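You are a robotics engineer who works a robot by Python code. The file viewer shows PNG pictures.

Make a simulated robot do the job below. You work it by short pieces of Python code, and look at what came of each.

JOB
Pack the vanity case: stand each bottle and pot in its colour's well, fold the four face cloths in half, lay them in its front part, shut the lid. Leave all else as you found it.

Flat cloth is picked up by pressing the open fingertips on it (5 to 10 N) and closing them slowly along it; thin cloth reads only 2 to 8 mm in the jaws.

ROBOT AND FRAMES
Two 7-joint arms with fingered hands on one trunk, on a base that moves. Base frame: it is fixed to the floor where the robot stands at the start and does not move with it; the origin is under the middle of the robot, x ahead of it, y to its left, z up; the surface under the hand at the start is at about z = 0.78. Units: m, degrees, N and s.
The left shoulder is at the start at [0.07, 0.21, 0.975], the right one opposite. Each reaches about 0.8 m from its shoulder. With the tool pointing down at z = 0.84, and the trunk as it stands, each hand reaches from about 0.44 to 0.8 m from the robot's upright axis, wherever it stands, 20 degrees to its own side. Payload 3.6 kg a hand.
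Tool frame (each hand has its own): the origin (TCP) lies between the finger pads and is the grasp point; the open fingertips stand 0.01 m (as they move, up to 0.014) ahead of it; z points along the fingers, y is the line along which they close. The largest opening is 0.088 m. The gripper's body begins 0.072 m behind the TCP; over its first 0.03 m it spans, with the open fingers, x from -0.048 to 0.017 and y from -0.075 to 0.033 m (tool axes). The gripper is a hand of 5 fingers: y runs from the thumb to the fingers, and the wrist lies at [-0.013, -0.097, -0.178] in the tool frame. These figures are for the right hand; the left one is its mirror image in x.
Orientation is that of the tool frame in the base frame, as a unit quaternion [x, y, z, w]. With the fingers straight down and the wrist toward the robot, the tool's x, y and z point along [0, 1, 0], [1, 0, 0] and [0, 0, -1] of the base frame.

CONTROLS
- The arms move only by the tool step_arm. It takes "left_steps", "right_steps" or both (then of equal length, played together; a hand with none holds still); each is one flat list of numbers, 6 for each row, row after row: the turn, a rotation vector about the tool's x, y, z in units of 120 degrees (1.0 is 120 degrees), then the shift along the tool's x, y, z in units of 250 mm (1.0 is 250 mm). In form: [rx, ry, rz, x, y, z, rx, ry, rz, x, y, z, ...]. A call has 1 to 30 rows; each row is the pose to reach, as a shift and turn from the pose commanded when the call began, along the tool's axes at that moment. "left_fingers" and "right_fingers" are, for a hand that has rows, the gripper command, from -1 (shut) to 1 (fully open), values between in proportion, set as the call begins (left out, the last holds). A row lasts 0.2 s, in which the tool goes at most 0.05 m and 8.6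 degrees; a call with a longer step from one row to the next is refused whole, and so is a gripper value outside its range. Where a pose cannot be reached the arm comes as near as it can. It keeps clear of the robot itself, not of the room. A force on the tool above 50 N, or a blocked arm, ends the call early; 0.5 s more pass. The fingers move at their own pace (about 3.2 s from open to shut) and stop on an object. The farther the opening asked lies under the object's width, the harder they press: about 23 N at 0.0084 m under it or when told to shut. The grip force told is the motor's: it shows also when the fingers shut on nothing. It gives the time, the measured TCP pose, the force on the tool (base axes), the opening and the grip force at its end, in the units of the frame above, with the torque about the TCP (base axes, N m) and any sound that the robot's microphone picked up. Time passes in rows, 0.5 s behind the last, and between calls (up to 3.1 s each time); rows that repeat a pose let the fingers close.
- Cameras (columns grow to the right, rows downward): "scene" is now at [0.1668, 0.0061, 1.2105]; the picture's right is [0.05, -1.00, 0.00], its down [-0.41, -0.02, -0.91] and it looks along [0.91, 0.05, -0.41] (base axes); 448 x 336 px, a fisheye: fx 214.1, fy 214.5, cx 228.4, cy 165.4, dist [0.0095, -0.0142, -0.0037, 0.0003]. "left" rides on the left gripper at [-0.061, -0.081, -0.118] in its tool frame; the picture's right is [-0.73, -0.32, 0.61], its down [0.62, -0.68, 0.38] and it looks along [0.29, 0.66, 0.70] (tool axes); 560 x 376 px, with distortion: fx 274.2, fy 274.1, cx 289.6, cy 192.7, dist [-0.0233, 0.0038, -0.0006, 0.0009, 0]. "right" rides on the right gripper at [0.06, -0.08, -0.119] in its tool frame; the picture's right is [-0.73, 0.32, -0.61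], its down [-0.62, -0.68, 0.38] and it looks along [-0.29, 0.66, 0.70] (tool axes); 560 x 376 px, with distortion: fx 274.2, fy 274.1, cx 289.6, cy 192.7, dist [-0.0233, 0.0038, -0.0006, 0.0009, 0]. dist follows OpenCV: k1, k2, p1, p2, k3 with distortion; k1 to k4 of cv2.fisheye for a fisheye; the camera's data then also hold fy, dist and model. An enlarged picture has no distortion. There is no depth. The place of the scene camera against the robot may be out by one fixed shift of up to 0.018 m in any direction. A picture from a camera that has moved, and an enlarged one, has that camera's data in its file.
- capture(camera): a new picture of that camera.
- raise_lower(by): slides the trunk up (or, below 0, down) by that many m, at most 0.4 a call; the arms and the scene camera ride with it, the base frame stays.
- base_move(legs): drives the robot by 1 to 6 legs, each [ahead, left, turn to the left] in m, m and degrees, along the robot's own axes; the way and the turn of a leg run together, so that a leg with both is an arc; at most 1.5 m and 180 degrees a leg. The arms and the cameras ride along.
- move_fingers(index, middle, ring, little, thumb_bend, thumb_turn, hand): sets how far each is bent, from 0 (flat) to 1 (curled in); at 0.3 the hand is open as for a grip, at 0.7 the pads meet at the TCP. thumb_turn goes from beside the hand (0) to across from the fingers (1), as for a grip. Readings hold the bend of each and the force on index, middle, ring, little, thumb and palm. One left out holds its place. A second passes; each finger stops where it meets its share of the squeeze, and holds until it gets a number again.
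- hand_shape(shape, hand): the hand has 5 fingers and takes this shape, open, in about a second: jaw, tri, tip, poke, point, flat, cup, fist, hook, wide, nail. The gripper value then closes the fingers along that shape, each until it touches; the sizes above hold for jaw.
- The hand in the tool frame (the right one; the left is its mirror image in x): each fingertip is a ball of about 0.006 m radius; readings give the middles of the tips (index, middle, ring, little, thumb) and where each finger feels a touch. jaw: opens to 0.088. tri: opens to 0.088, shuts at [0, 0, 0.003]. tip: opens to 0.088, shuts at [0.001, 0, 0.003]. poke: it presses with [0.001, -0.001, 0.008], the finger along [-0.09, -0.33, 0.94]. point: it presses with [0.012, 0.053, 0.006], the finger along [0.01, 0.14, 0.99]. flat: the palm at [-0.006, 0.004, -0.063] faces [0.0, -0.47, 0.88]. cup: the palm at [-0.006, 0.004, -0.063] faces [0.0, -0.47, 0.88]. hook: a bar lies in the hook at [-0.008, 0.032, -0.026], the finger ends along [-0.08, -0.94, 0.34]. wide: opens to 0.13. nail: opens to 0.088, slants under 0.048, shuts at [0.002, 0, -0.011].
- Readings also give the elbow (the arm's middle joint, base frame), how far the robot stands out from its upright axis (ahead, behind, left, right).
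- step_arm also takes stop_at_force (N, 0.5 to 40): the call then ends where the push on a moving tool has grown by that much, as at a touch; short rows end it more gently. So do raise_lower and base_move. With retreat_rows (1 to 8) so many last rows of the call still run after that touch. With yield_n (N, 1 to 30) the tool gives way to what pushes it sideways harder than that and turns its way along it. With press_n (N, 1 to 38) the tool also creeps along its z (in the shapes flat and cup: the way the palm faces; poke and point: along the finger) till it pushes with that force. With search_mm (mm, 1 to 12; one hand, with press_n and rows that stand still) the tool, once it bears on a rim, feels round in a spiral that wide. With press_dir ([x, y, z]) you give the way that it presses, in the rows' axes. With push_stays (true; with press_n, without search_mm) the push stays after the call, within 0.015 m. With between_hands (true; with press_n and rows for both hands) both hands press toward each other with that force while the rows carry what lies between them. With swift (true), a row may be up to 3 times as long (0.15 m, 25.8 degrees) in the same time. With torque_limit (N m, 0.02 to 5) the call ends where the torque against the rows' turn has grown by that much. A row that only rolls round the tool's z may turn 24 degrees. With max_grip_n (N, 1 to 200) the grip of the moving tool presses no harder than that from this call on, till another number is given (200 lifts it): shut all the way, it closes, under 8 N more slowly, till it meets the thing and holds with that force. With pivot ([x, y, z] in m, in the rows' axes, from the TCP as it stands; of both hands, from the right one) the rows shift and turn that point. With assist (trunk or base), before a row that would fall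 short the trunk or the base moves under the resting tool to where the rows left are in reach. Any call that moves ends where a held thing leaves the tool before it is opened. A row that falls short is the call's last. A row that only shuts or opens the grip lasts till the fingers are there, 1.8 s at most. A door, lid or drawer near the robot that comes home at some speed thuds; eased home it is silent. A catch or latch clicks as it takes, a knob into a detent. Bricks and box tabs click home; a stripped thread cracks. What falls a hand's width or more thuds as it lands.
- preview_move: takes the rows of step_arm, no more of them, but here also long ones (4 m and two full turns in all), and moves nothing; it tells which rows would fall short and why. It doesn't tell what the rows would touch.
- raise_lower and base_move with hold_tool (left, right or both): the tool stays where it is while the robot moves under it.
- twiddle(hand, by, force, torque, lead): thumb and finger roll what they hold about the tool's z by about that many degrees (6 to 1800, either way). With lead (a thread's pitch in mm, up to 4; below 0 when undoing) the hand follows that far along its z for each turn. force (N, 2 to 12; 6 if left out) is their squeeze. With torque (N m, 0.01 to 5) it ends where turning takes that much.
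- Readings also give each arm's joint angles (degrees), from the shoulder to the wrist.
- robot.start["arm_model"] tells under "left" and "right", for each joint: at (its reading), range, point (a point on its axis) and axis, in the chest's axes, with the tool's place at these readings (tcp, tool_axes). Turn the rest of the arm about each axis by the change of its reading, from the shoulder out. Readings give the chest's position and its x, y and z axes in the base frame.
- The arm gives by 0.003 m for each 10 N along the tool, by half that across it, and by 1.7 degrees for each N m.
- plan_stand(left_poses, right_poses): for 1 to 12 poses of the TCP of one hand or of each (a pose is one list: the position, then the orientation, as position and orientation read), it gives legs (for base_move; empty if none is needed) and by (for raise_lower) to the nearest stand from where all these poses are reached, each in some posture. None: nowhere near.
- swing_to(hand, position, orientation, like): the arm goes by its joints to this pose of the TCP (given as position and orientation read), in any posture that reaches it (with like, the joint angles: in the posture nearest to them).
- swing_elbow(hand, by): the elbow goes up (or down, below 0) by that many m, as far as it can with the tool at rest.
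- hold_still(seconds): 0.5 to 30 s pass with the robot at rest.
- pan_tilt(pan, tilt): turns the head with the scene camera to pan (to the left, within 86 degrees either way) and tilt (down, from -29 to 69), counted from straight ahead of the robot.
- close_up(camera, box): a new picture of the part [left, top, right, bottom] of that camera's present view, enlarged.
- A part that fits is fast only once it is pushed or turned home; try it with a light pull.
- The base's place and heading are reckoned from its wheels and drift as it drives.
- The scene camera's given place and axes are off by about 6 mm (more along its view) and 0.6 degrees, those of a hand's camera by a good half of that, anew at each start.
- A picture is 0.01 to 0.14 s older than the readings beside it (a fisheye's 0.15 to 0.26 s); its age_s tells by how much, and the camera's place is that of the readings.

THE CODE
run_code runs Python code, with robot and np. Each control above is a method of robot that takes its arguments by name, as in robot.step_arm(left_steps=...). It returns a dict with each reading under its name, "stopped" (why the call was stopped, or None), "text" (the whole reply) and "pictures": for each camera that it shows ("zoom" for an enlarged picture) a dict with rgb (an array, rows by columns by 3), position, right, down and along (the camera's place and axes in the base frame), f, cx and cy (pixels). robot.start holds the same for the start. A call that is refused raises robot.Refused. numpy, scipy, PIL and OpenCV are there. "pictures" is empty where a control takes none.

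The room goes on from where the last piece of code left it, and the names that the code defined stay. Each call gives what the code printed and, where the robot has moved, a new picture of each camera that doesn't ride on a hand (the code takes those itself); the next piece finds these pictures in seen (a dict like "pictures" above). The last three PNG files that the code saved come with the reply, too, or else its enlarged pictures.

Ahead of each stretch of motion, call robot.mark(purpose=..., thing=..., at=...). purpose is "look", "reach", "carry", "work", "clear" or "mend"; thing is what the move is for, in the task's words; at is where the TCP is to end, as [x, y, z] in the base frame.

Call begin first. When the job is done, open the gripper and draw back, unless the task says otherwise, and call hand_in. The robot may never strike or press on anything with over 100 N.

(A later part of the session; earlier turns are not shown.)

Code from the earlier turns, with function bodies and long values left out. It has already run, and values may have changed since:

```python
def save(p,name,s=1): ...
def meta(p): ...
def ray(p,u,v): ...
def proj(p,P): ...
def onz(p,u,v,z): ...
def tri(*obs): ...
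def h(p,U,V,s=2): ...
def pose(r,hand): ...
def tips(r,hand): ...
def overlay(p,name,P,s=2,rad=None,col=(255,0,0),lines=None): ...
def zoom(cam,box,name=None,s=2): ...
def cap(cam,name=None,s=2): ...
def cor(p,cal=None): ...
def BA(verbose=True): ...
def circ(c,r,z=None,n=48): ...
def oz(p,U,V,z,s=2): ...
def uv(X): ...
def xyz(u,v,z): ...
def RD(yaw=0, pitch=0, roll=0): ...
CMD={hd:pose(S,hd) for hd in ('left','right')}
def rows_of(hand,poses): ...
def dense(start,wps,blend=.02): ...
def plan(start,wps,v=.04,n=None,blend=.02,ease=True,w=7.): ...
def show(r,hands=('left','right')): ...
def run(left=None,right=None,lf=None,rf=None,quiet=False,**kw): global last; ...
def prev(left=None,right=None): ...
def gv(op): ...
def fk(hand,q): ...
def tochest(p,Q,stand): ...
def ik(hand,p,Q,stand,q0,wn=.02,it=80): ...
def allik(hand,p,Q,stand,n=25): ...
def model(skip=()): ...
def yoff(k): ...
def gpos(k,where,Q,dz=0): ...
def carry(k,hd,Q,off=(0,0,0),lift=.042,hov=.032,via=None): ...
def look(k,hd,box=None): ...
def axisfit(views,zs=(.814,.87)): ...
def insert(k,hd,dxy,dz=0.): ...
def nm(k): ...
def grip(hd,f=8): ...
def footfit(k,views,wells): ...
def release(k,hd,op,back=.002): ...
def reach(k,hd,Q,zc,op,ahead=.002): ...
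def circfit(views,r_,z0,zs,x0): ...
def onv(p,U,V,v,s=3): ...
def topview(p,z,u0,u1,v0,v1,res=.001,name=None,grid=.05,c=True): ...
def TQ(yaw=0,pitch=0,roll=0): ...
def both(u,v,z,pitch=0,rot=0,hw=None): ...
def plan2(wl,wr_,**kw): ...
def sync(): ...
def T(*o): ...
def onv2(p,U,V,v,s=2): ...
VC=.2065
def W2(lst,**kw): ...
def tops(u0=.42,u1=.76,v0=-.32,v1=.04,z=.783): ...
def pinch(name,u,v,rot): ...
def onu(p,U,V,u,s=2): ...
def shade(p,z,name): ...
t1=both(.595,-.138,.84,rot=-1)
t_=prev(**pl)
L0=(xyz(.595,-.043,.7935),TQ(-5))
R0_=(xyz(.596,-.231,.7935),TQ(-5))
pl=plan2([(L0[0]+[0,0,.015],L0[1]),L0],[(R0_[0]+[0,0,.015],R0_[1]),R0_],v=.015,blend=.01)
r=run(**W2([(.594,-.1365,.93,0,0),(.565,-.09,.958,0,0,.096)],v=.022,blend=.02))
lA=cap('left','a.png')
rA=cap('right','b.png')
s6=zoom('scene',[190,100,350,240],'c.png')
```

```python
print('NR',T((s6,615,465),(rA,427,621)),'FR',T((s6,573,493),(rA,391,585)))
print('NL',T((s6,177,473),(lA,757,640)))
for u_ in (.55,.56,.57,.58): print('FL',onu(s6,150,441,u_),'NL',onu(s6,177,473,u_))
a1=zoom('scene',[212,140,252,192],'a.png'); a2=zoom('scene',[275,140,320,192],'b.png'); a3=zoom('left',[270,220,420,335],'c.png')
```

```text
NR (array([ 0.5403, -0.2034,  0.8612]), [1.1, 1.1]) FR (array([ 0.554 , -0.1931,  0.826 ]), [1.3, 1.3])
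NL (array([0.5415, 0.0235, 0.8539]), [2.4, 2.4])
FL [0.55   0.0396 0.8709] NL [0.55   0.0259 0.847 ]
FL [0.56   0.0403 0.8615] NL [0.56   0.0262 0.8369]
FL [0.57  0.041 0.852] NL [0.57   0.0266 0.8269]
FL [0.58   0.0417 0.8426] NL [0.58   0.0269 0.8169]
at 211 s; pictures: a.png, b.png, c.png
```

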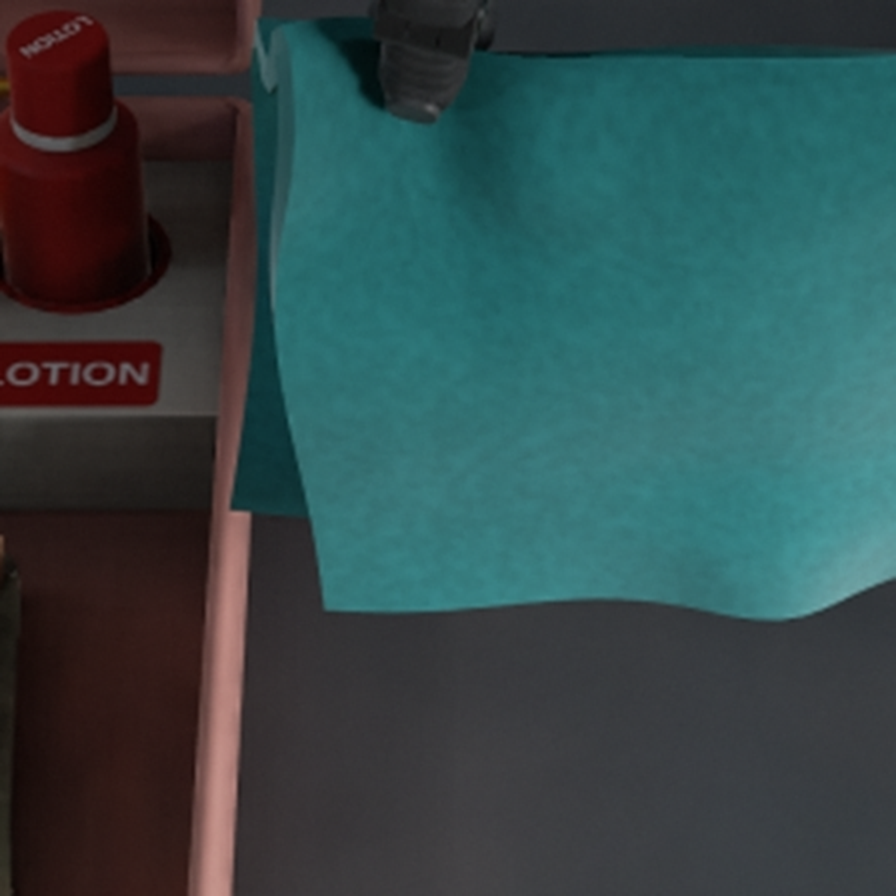

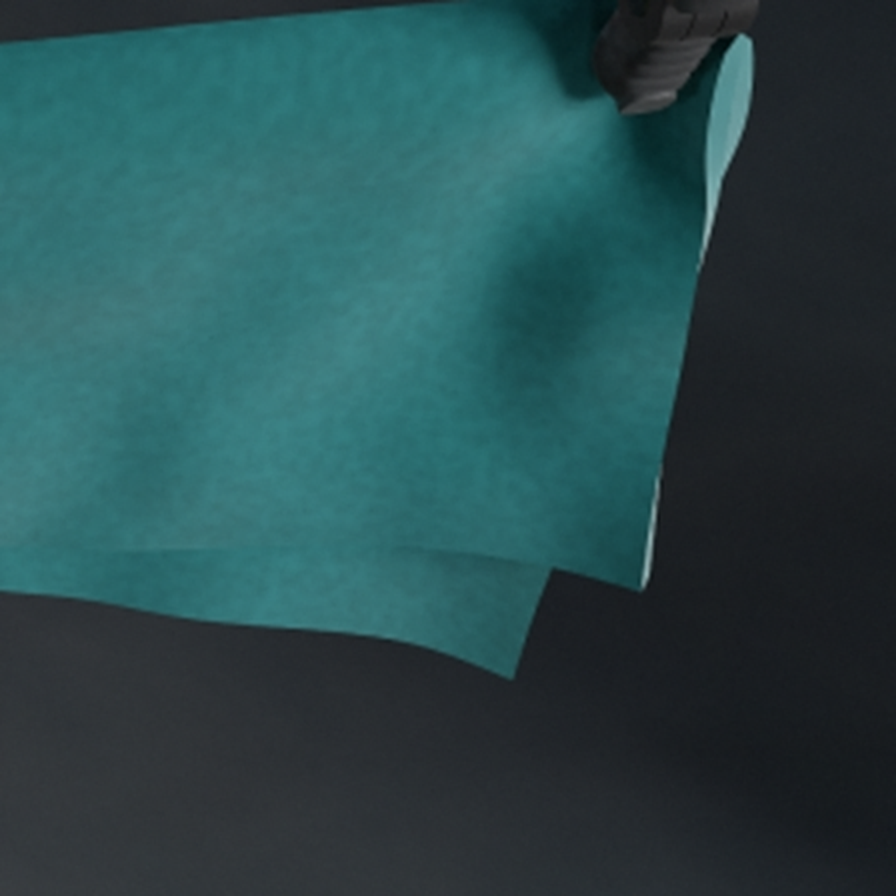

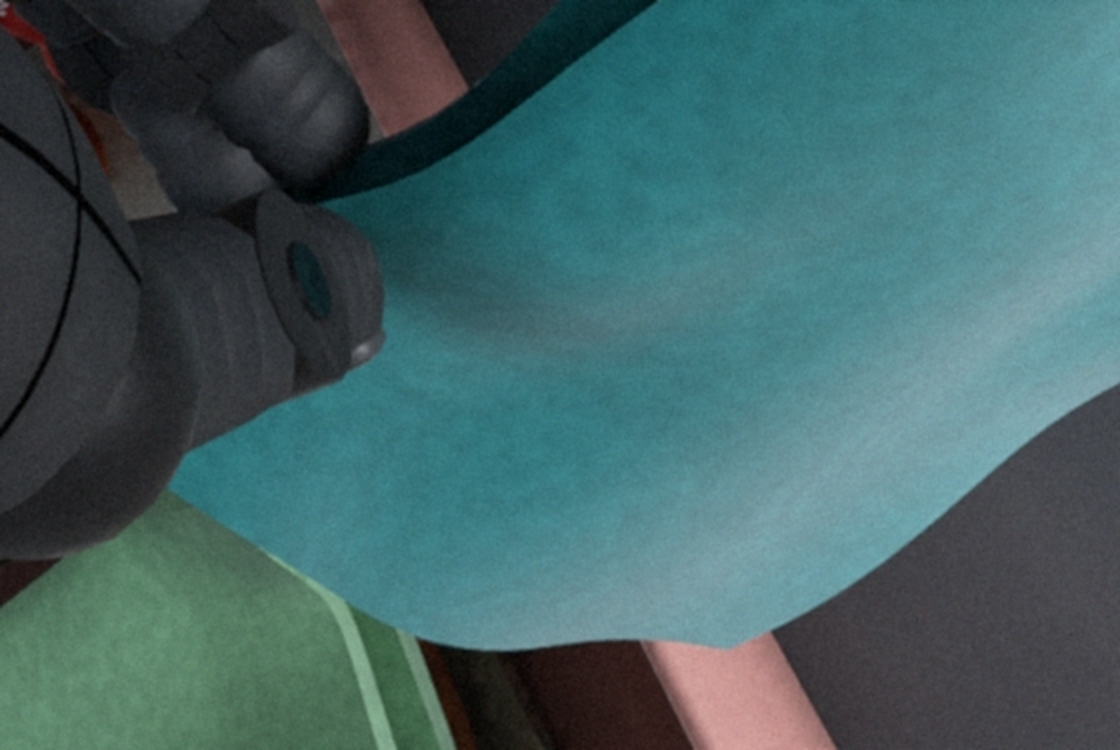

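```python
HW=.096; VT=VC-.003
robot.mark(purpose='carry',thing='teal face cloth',at=[float(x) for x in xyz(.594,VT-HW,.845)])
pl=W2([(.55,-.04,.972),(.52,.165,.972),(.515,VT,.962),(.515,VT,.937)],v=.026,blend=.025)
t_=prev(**pl); assert 'every row' in t_, t_
r=run(**pl)
lA=cap('left','a.png'); rA=cap('right','b.png'); s6=zoom('scene',[85,125,235,245],'c.png')
```

```text
t 214.2 stopped None
  left [0.5602 0.2057 0.9357] uv [0.5153 0.301  0.9357] err mm [ 0.5  1.5 -1.3] deg 0.4 F [-0.5, -0.9, 0.1] open 0.003 grip 20.5 ff [0.1, 0.1, 0.1, 0.0, 0.0, 0.0]
  right [0.5277 0.0166 0.9369] uv [0.5165 0.1092 0.9369] err mm [ 1.8  1.4 -0.1] deg 0.3 F [0.5, 1.3, 0.1] open 0.0 grip 20.0 ff [0.1, 0.1, 0.0, 0.1, 0.0, 0.0]
at 214 s; pictures: scene, a.png, b.png, c.png
```

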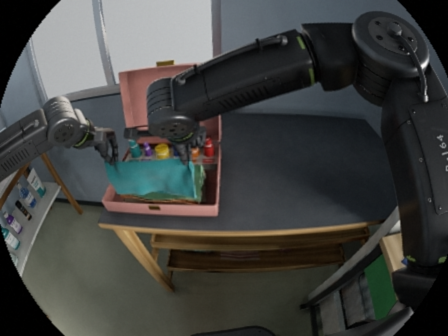

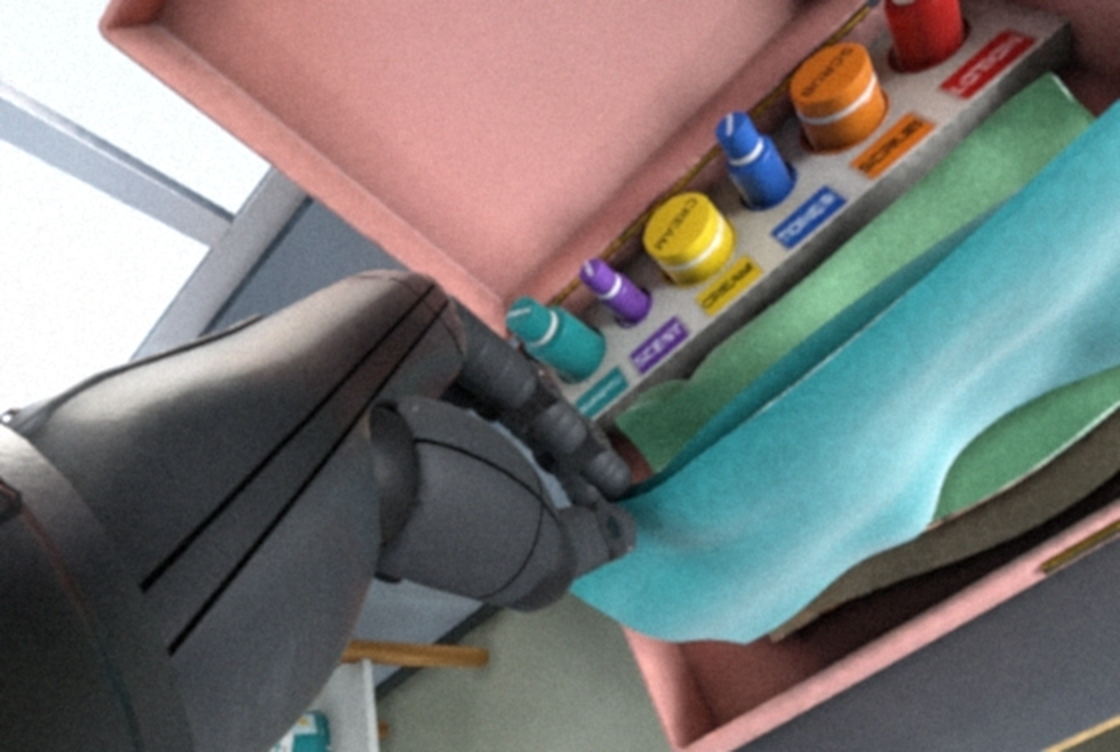

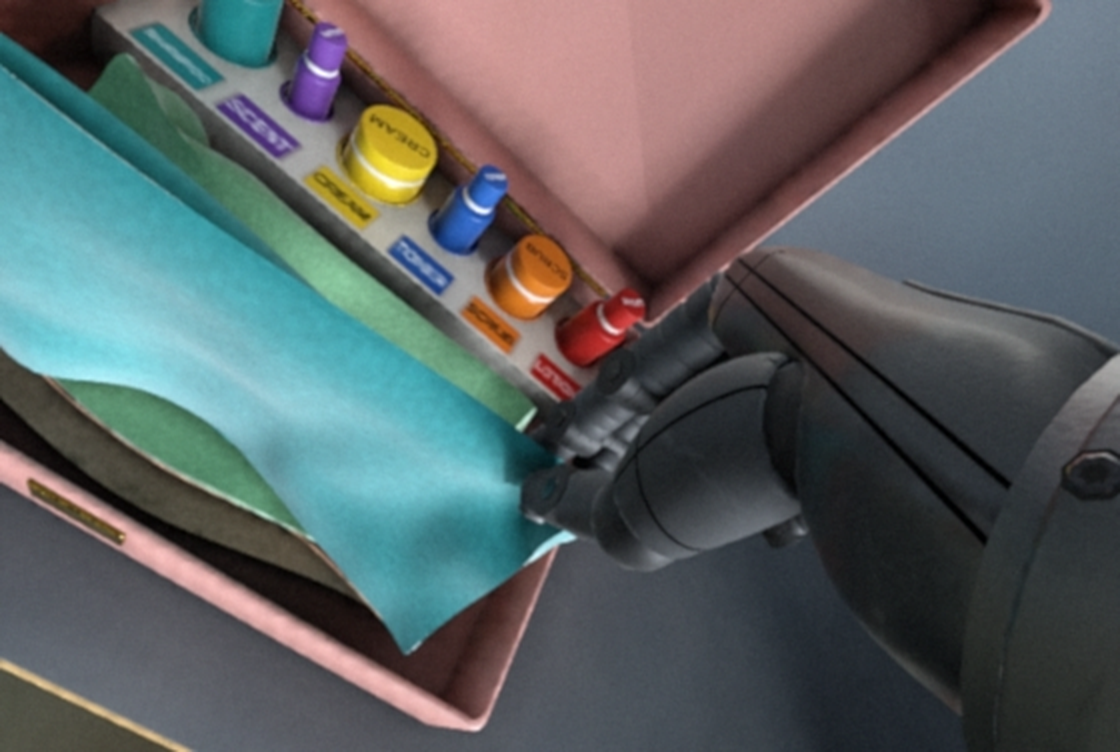

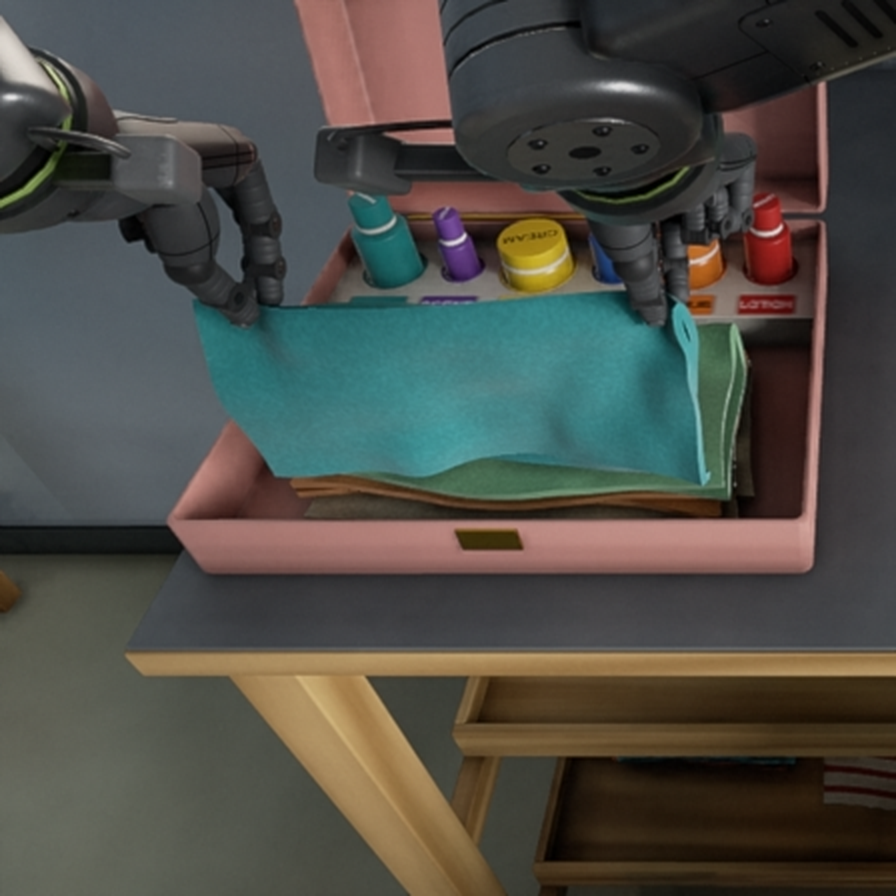

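```python
print('NR',T((s6,703,485),(rA,408,653)),'NL',T((s6,275,476),(lA,757,640)))
for c_ in [(710,480),(660,474),(600,468),(520,460),(470,462)]: print(c_,uv(oz(s6,*c_,.81)),uv(oz(s6,*c_,.82)))
a1=zoom('scene',[175,160,225,210],'a.png'); a2=zoom('right',[130,220,300,345],'b.png')
```

```text
NR (array([0.4763, 0.0962, 0.846 ]), [0.8, 0.8]) NL (array([0.4887, 0.3162, 0.8392]), [2.3, 2.3])
(710, 480) [0.5082 0.1005 0.81  ] [0.5001 0.0986 0.82  ]
(660, 474) [0.5125 0.1285 0.81  ] [0.5043 0.1259 0.82  ]
(600, 468) [0.5169 0.1623 0.81  ] [0.5085 0.1589 0.82  ]
(520, 460) [0.5228 0.208  0.81  ] [0.5143 0.2036 0.82  ]
(470, 462) [0.5214 0.2355 0.81  ] [0.513  0.2305 0.82  ]
at 214 s; pictures: a.png, b.png
```

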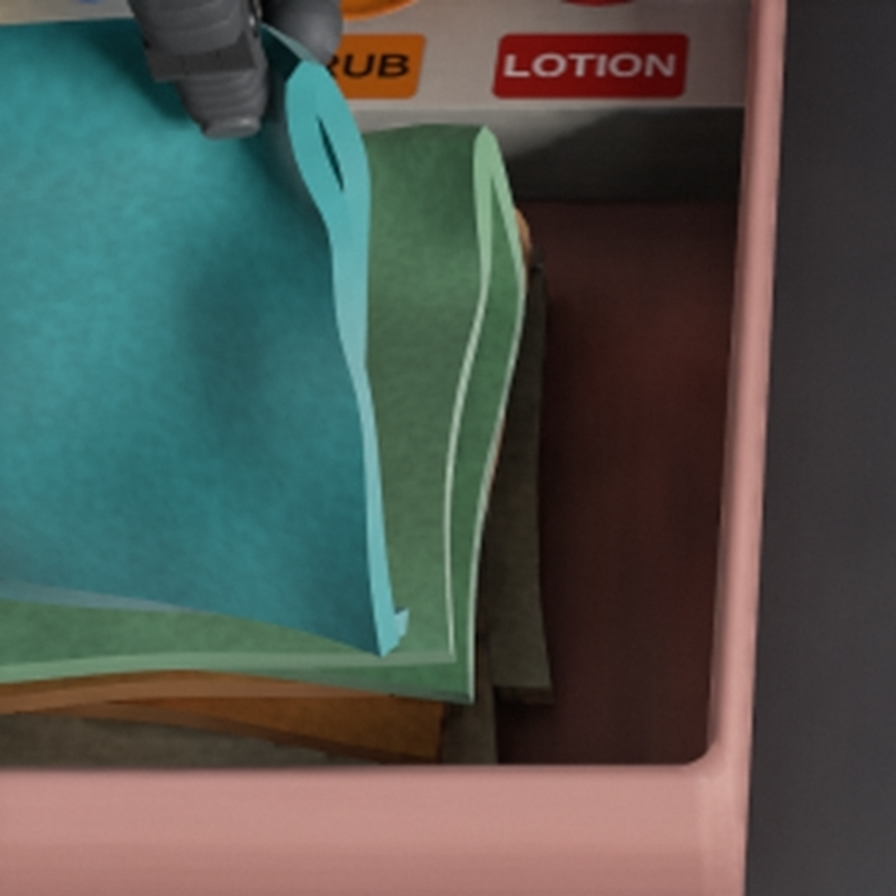

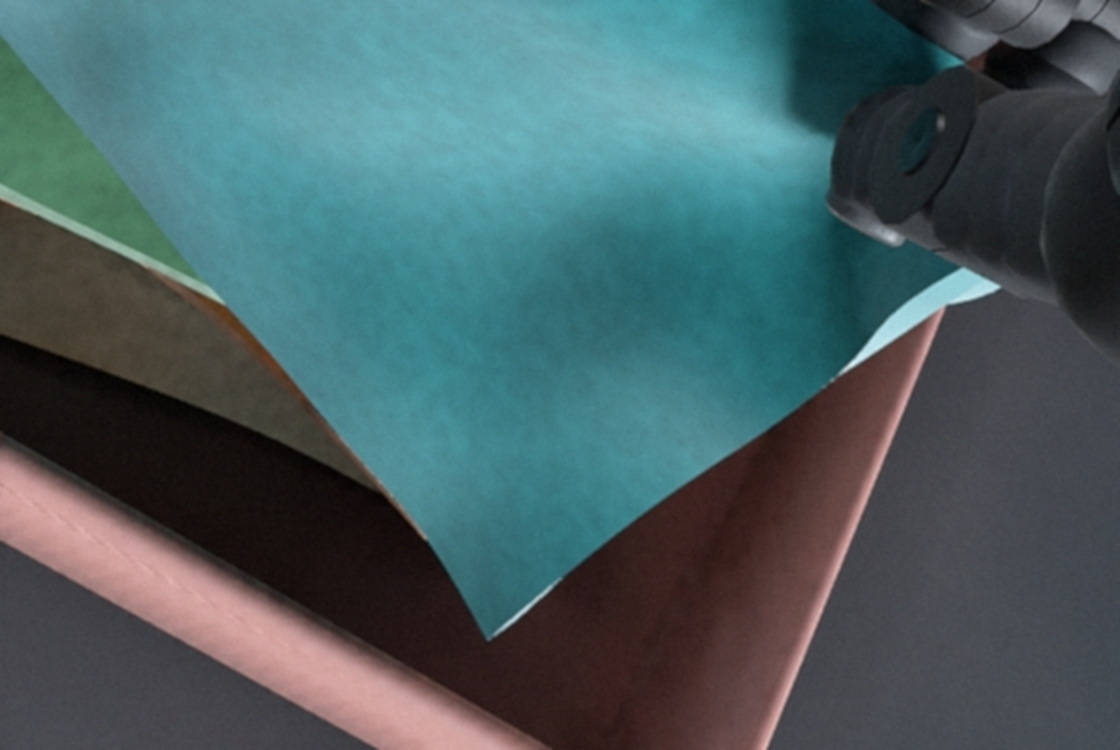

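```python
robot.mark(purpose='mend',thing='teal face cloth',at=[float(x) for x in xyz(.531,VT-HW,.918)])
s_=[both(u_,VT-.002,z_) for u_,z_ in ((.513,.945),(.507,.954),(.502,.957),(.504,.953),(.511,.947),(.519,.941),(.526,.934),(.531,.926),(.533,.919))]
r=run(left=[x['left'] for x in s_],right=[x['right'] for x in s_])
lA=cap('left','a.png'); rA=cap('right','b.png'); s6=zoom('scene',[100,140,225,230],'c.png')
```

```text
t 217.6 stopped None
  left [0.577 0.199 0.918] uv [0.533  0.2974 0.918 ] err mm [-0.  -0.1 -1. ] deg 0.3 F [-0.3, -1.0, -0.1] open 0.003 grip 20.3 ff [0.0, 0.0, 0.1, 0.0, 0.0, 0.0]
  right [0.5448 0.01   0.9183] uv [0.5345 0.1057 0.9183] err mm [ 1.6 -0.1 -0.7] deg 0.3 F [0.2, 1.5, -0.3] open 0.0 grip 19.9 ff [0.0, 0.0, 0.0, 0.0, 0.0, 0.0]
at 218 s; pictures: scene, a.png, b.png, c.png
```

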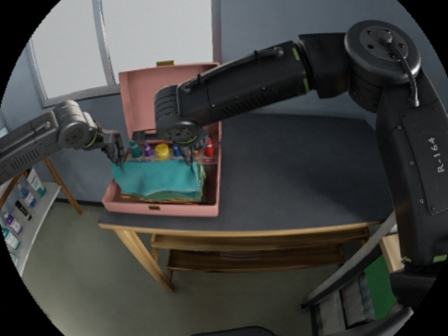

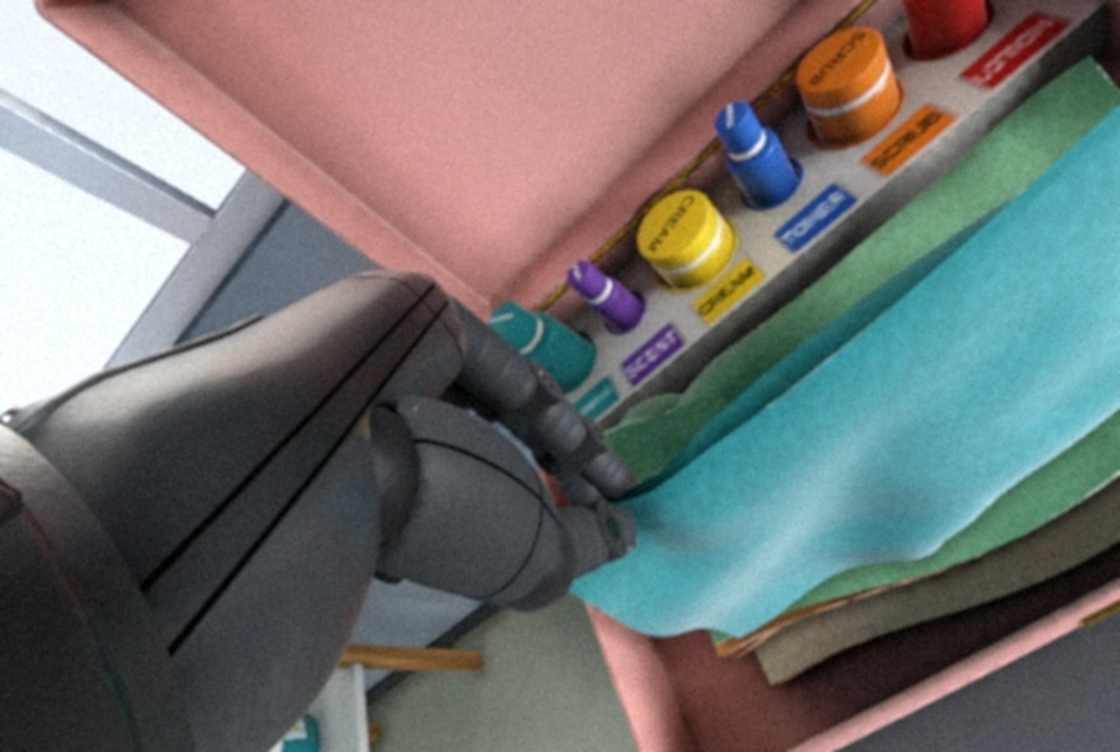

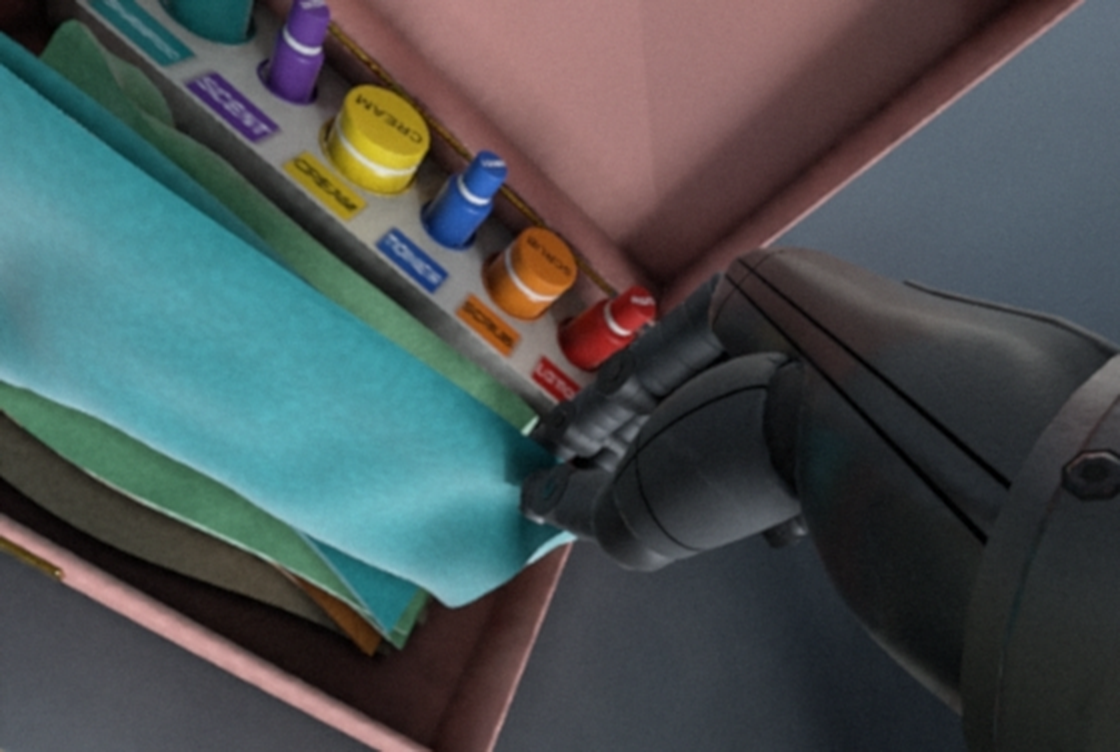

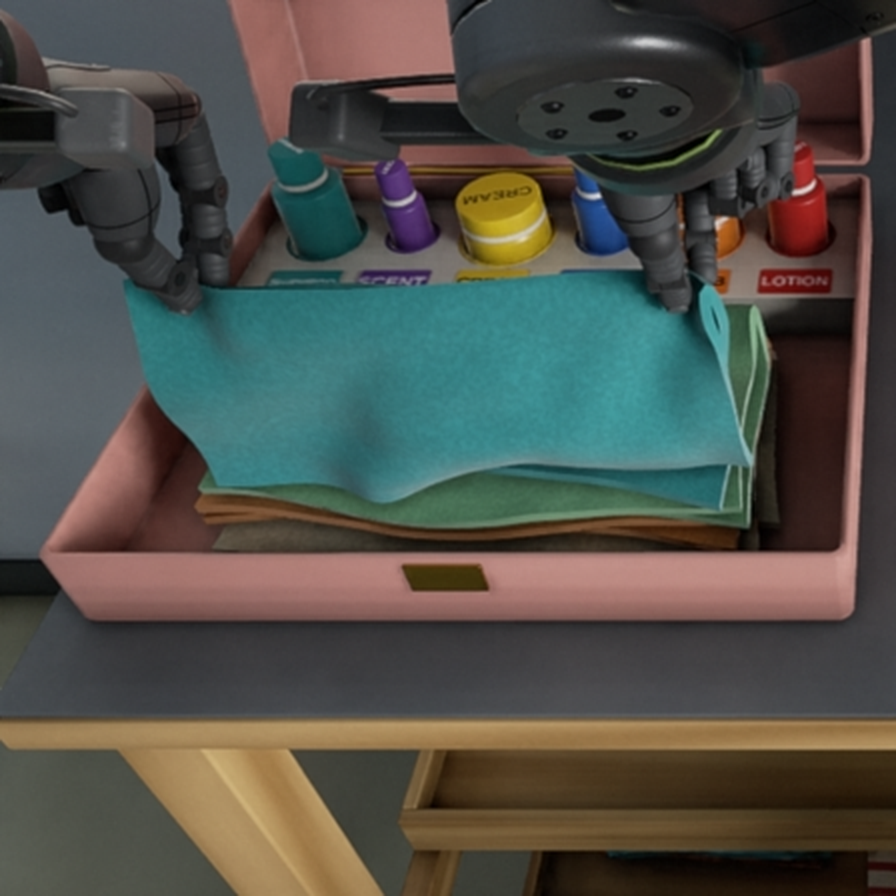

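```python
print('NR',T((s6,751,464),(rA,452,607)),'FR',T((s6,722,508),(rA,390,640)),'NL',T((s6,217,485),(lA,738,638)))
for c_ in [(380,502),(450,476),(520,466),(640,468),(520,474),(620,488)]: print(c_,uv(oz(s6,*c_,.812)),uv(oz(s6,*c_,.822)))
for c_ in [(0,383),(120,430),(300,527),(400,578)]: print('r',c_,uv(oz(rA,*c_,.812)),uv(oz(rA,*c_,.822)))
```

```text
NR (array([0.5146, 0.0866, 0.8292]), [1.4, 1.4]) FR (array([0.4965, 0.0984, 0.8209]), [0.5, 0.5]) NL (array([0.5115, 0.318 , 0.8185]), [0.6, 0.6])
(380, 502) [0.5071 0.2488 0.812 ] [0.4989 0.2434 0.822 ]
(450, 476) [0.5216 0.2224 0.812 ] [0.5131 0.2176 0.822 ]
(520, 466) [0.5273 0.1928 0.812 ] [0.5187 0.1887 0.822 ]
(640, 468) [0.526  0.1393 0.812 ] [0.5173 0.1365 0.822 ]
(520, 474) [0.5227 0.1918 0.812 ] [0.5141 0.1877 0.822 ]
(620, 488) [0.5146 0.1463 0.812 ] [0.5062 0.1432 0.822 ]
r (0, 383) [0.503  0.2457 0.812 ] [0.5007 0.242  0.822 ]
r (120, 430) [0.5103 0.2129 0.812 ] [0.5077 0.2107 0.822 ]
r (300, 527) [0.5154 0.1472 0.812 ] [0.5126 0.1479 0.822 ]
r (400, 578) [0.5195 0.1043 0.812 ] [0.5165 0.1069 0.822 ]
at 218 s; pictures: none, as the robot has not moved
```

```python
robot.mark(purpose='carry',thing='teal face cloth',at=[float(x) for x in xyz(.597,VT-HW,.846)])
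vl,vr=VT-.002+HW,VT-.002-HW
pl=plan2([(xyz(u_,vl,z_),TQ()) for u_,z_ in ((.536,.91),(.546,.896),(.573,.869),(.601,.847))],[(xyz(u_,vr,z_),TQ()) for u_,z_ in ((.527,.908),(.534,.894),(.563,.867),(.595,.846))],v=.011,blend=.01)
r=run(**pl)
lA=cap('left','a.png'); rA=cap('right','b.png'); s6=zoom('scene',[100,140,225,230],'c.png')
```

```text
t 220.2 stopped None
  left [0.6442 0.1861 0.846 ] uv [0.6014 0.2965 0.846 ] err mm [ 0.2 -1.  -1. ] deg 0.3 F [-0.7, -1.0, 0.4] open 0.003 grip 19.9 ff [0.0, 0.0, 0.1, 0.0, 0.0, 0.1]
  right [ 0.6057 -0.0017  0.8455] uv [0.5966 0.1049 0.8455] err mm [ 1.4 -0.9 -0.5] deg 0.3 F [0.1, 1.2, -0.4] open 0.0 grip 20.2 ff [0.1, 0.0, 0.0, 0.1, 0.0, 0.0]
at 220 s; pictures: scene, a.png, b.png, c.png
```

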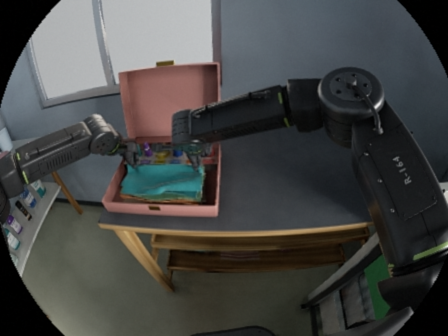

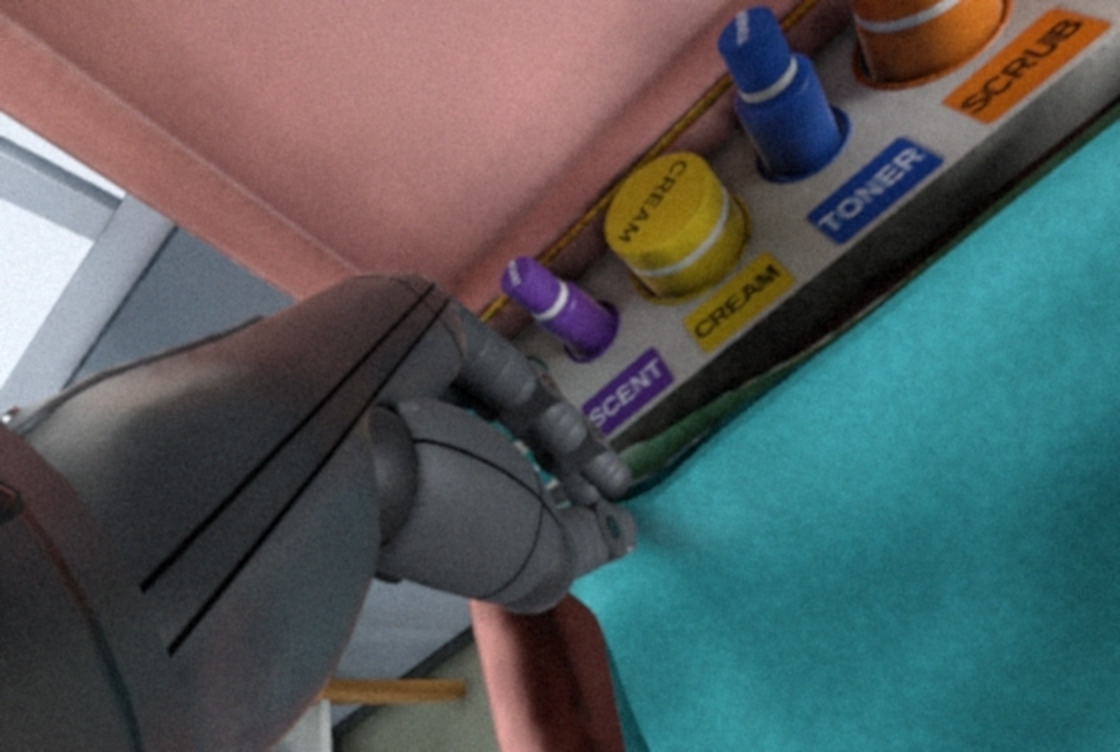

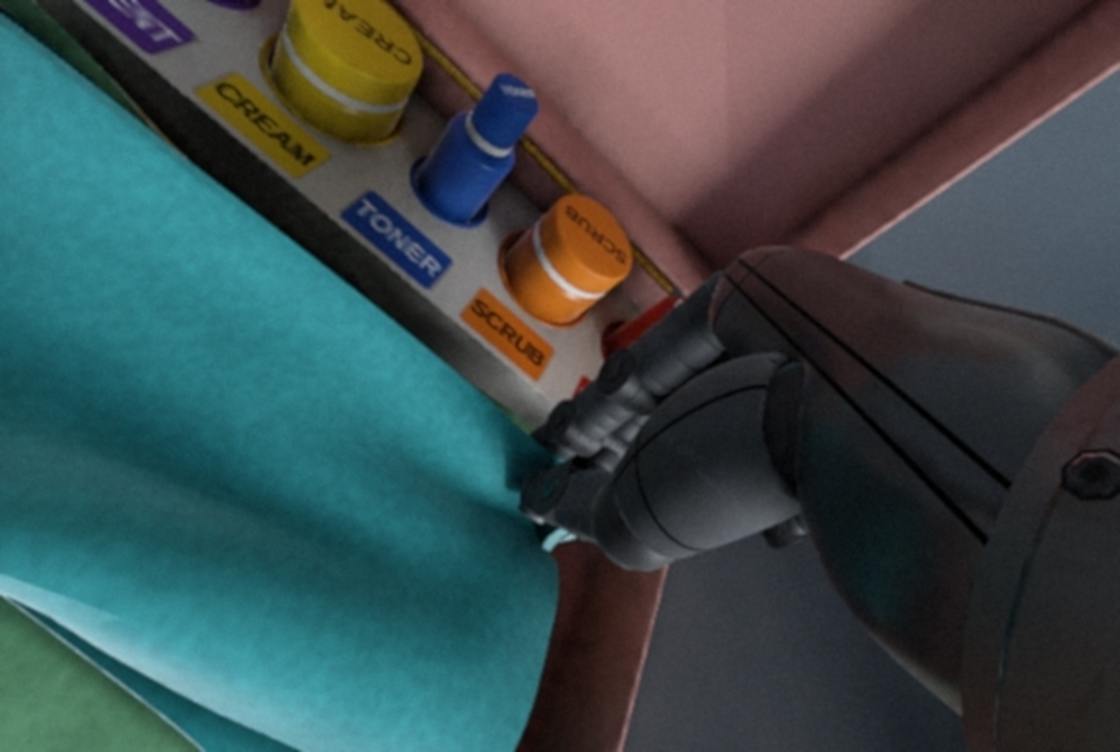

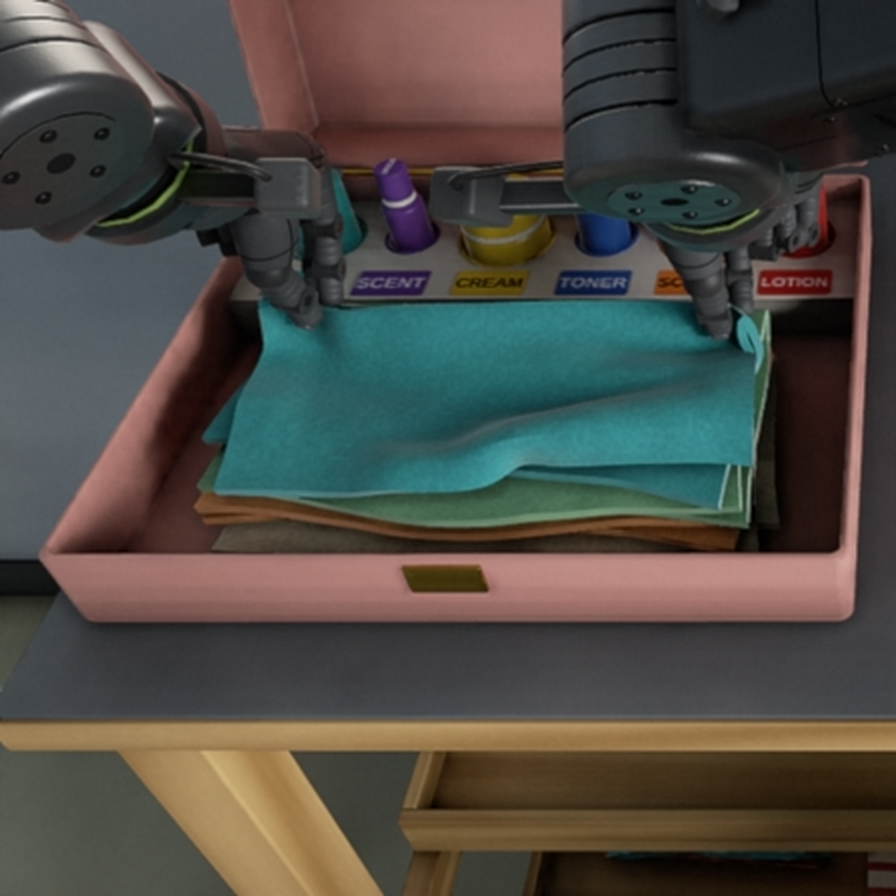

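```python
pl=plan2([(xyz(.611,vl,.846),TQ())],[(xyz(.609,vr-.002,.845),TQ())],v=.006)
r=run(**pl)
s6=zoom('scene',[100,140,225,230],'c.png'); rA=cap('right','b.png'); lA=cap('left','a.png')
```

```text
t 221.5 stopped None
  left [0.6539 0.1847 0.8443] uv [0.6112 0.2969 0.8443] err mm [ 0.1 -0.7 -1.7] deg 0.3 F [-0.8, -2.2, 0.3] open 0.003 grip 20.0 ff [0.0, 0.0, 0.1, 0.0, 0.0, 0.0]
  right [ 0.6186 -0.0057  0.844 ] uv [0.61   0.1032 0.844 ] err mm [ 0.9 -0.4 -1. ] deg 0.3 F [-0.3, 2.7, -0.7] open 0.0 grip 19.9 ff [0.0, 0.1, 0.0, 0.1, 0.0, 0.0]
at 222 s; pictures: scene, c.png, b.png, a.png
```

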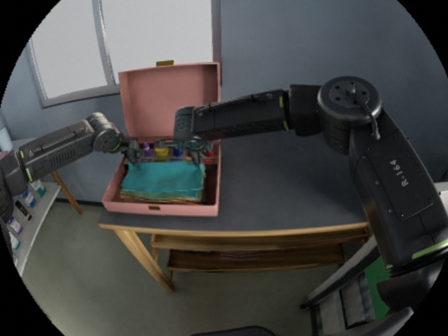

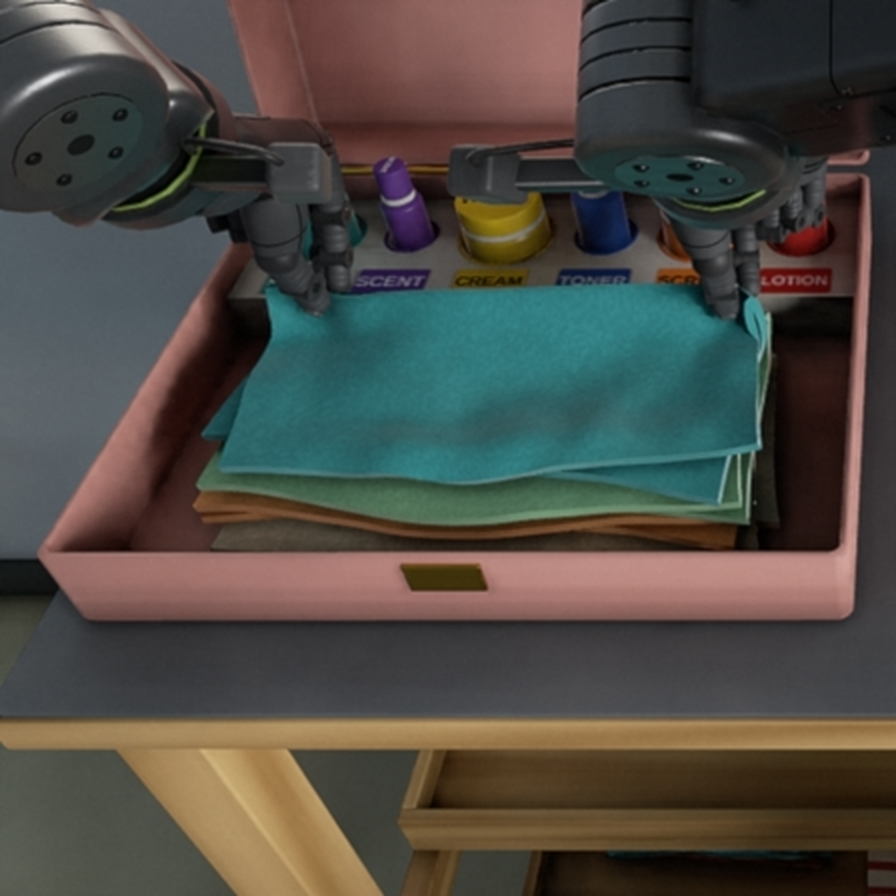

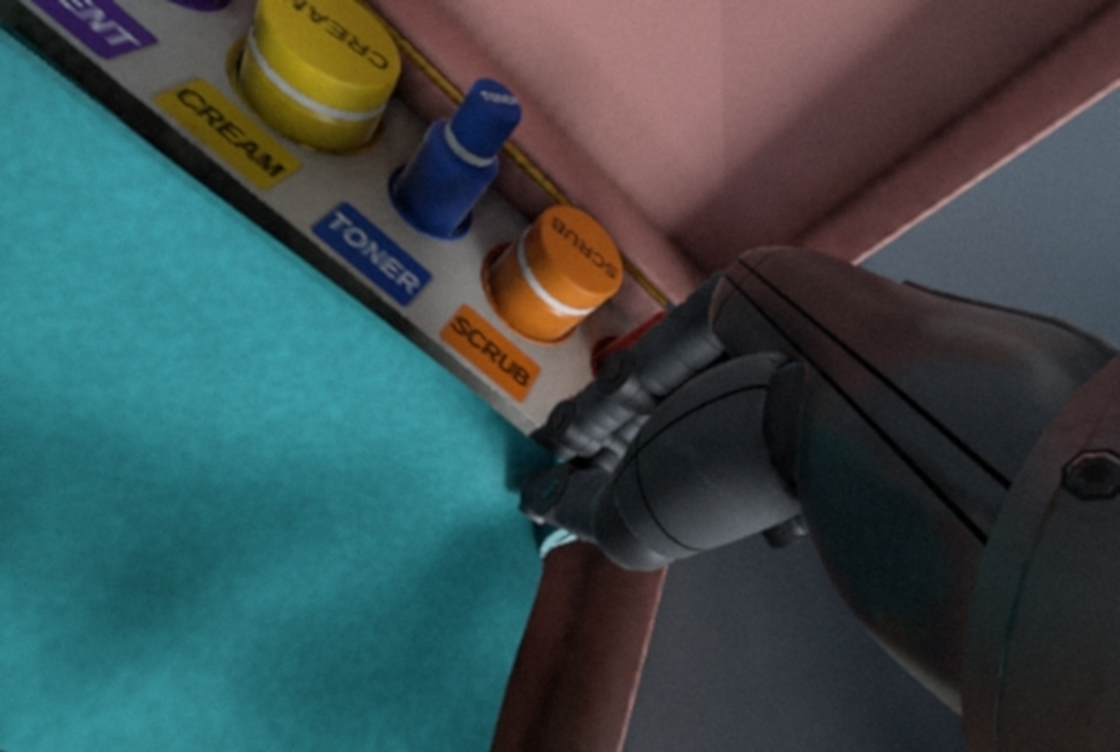

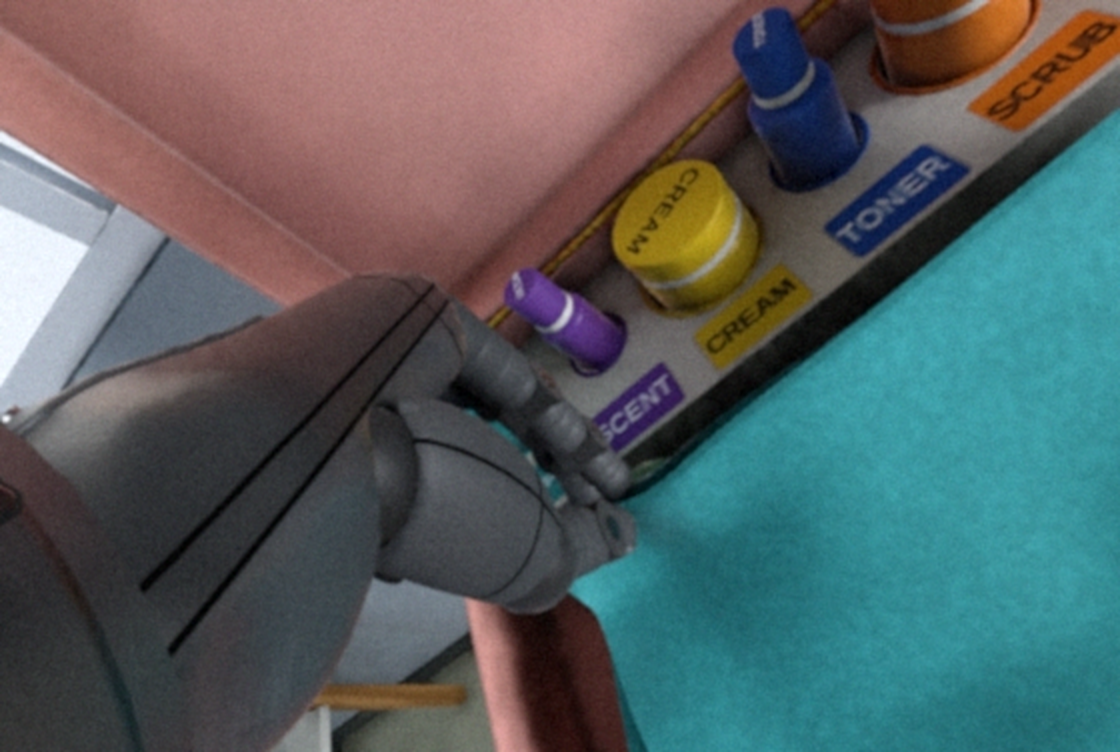

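```python
robot.mark(purpose='mend',thing='teal face cloth',at=[float(x) for x in xyz(.59,vr+.01,.846)])
pl=plan2([(xyz(u_,vl+dv,z_),TQ()) for u_,dv,z_ in ((.585,0,.875),(.545,.004,.915),(.515,.01,.928),(.508,.01,.915))],[(xyz(u_,vr+dv,z_),TQ()) for u_,dv,z_ in ((.583,0,.875),(.545,.005,.912),(.519,.011,.922),(.513,.011,.908))],v=.014,blend=.01)
r=run(**pl)
lA=cap('left','a.png'); rA=cap('right','b.png'); s6=zoom('scene',[100,140,225,230],'c.png')
```

```text
t 224.7 stopped None
  left [0.5545 0.2133 0.9137] uv [0.5083 0.3075 0.9137] err mm [ 0.3 -0.  -1.3] deg 0.3 F [0.0, -1.1, -0.1] open 0.003 grip 20.5 ff [0.1, 0.1, 0.0, 0.0, 0.1, 0.1]
  right [0.527  0.0236 0.9078] uv [0.5146 0.1159 0.9078] err mm [ 1.5 -0.8 -0.2] deg 0.3 F [0.4, -0.1, 0.0] open 0.0 grip 20.2 ff [0.0, 0.0, 0.0, 0.0, 0.0, 0.0]
at 225 s; pictures: scene, a.png, b.png, c.png
```

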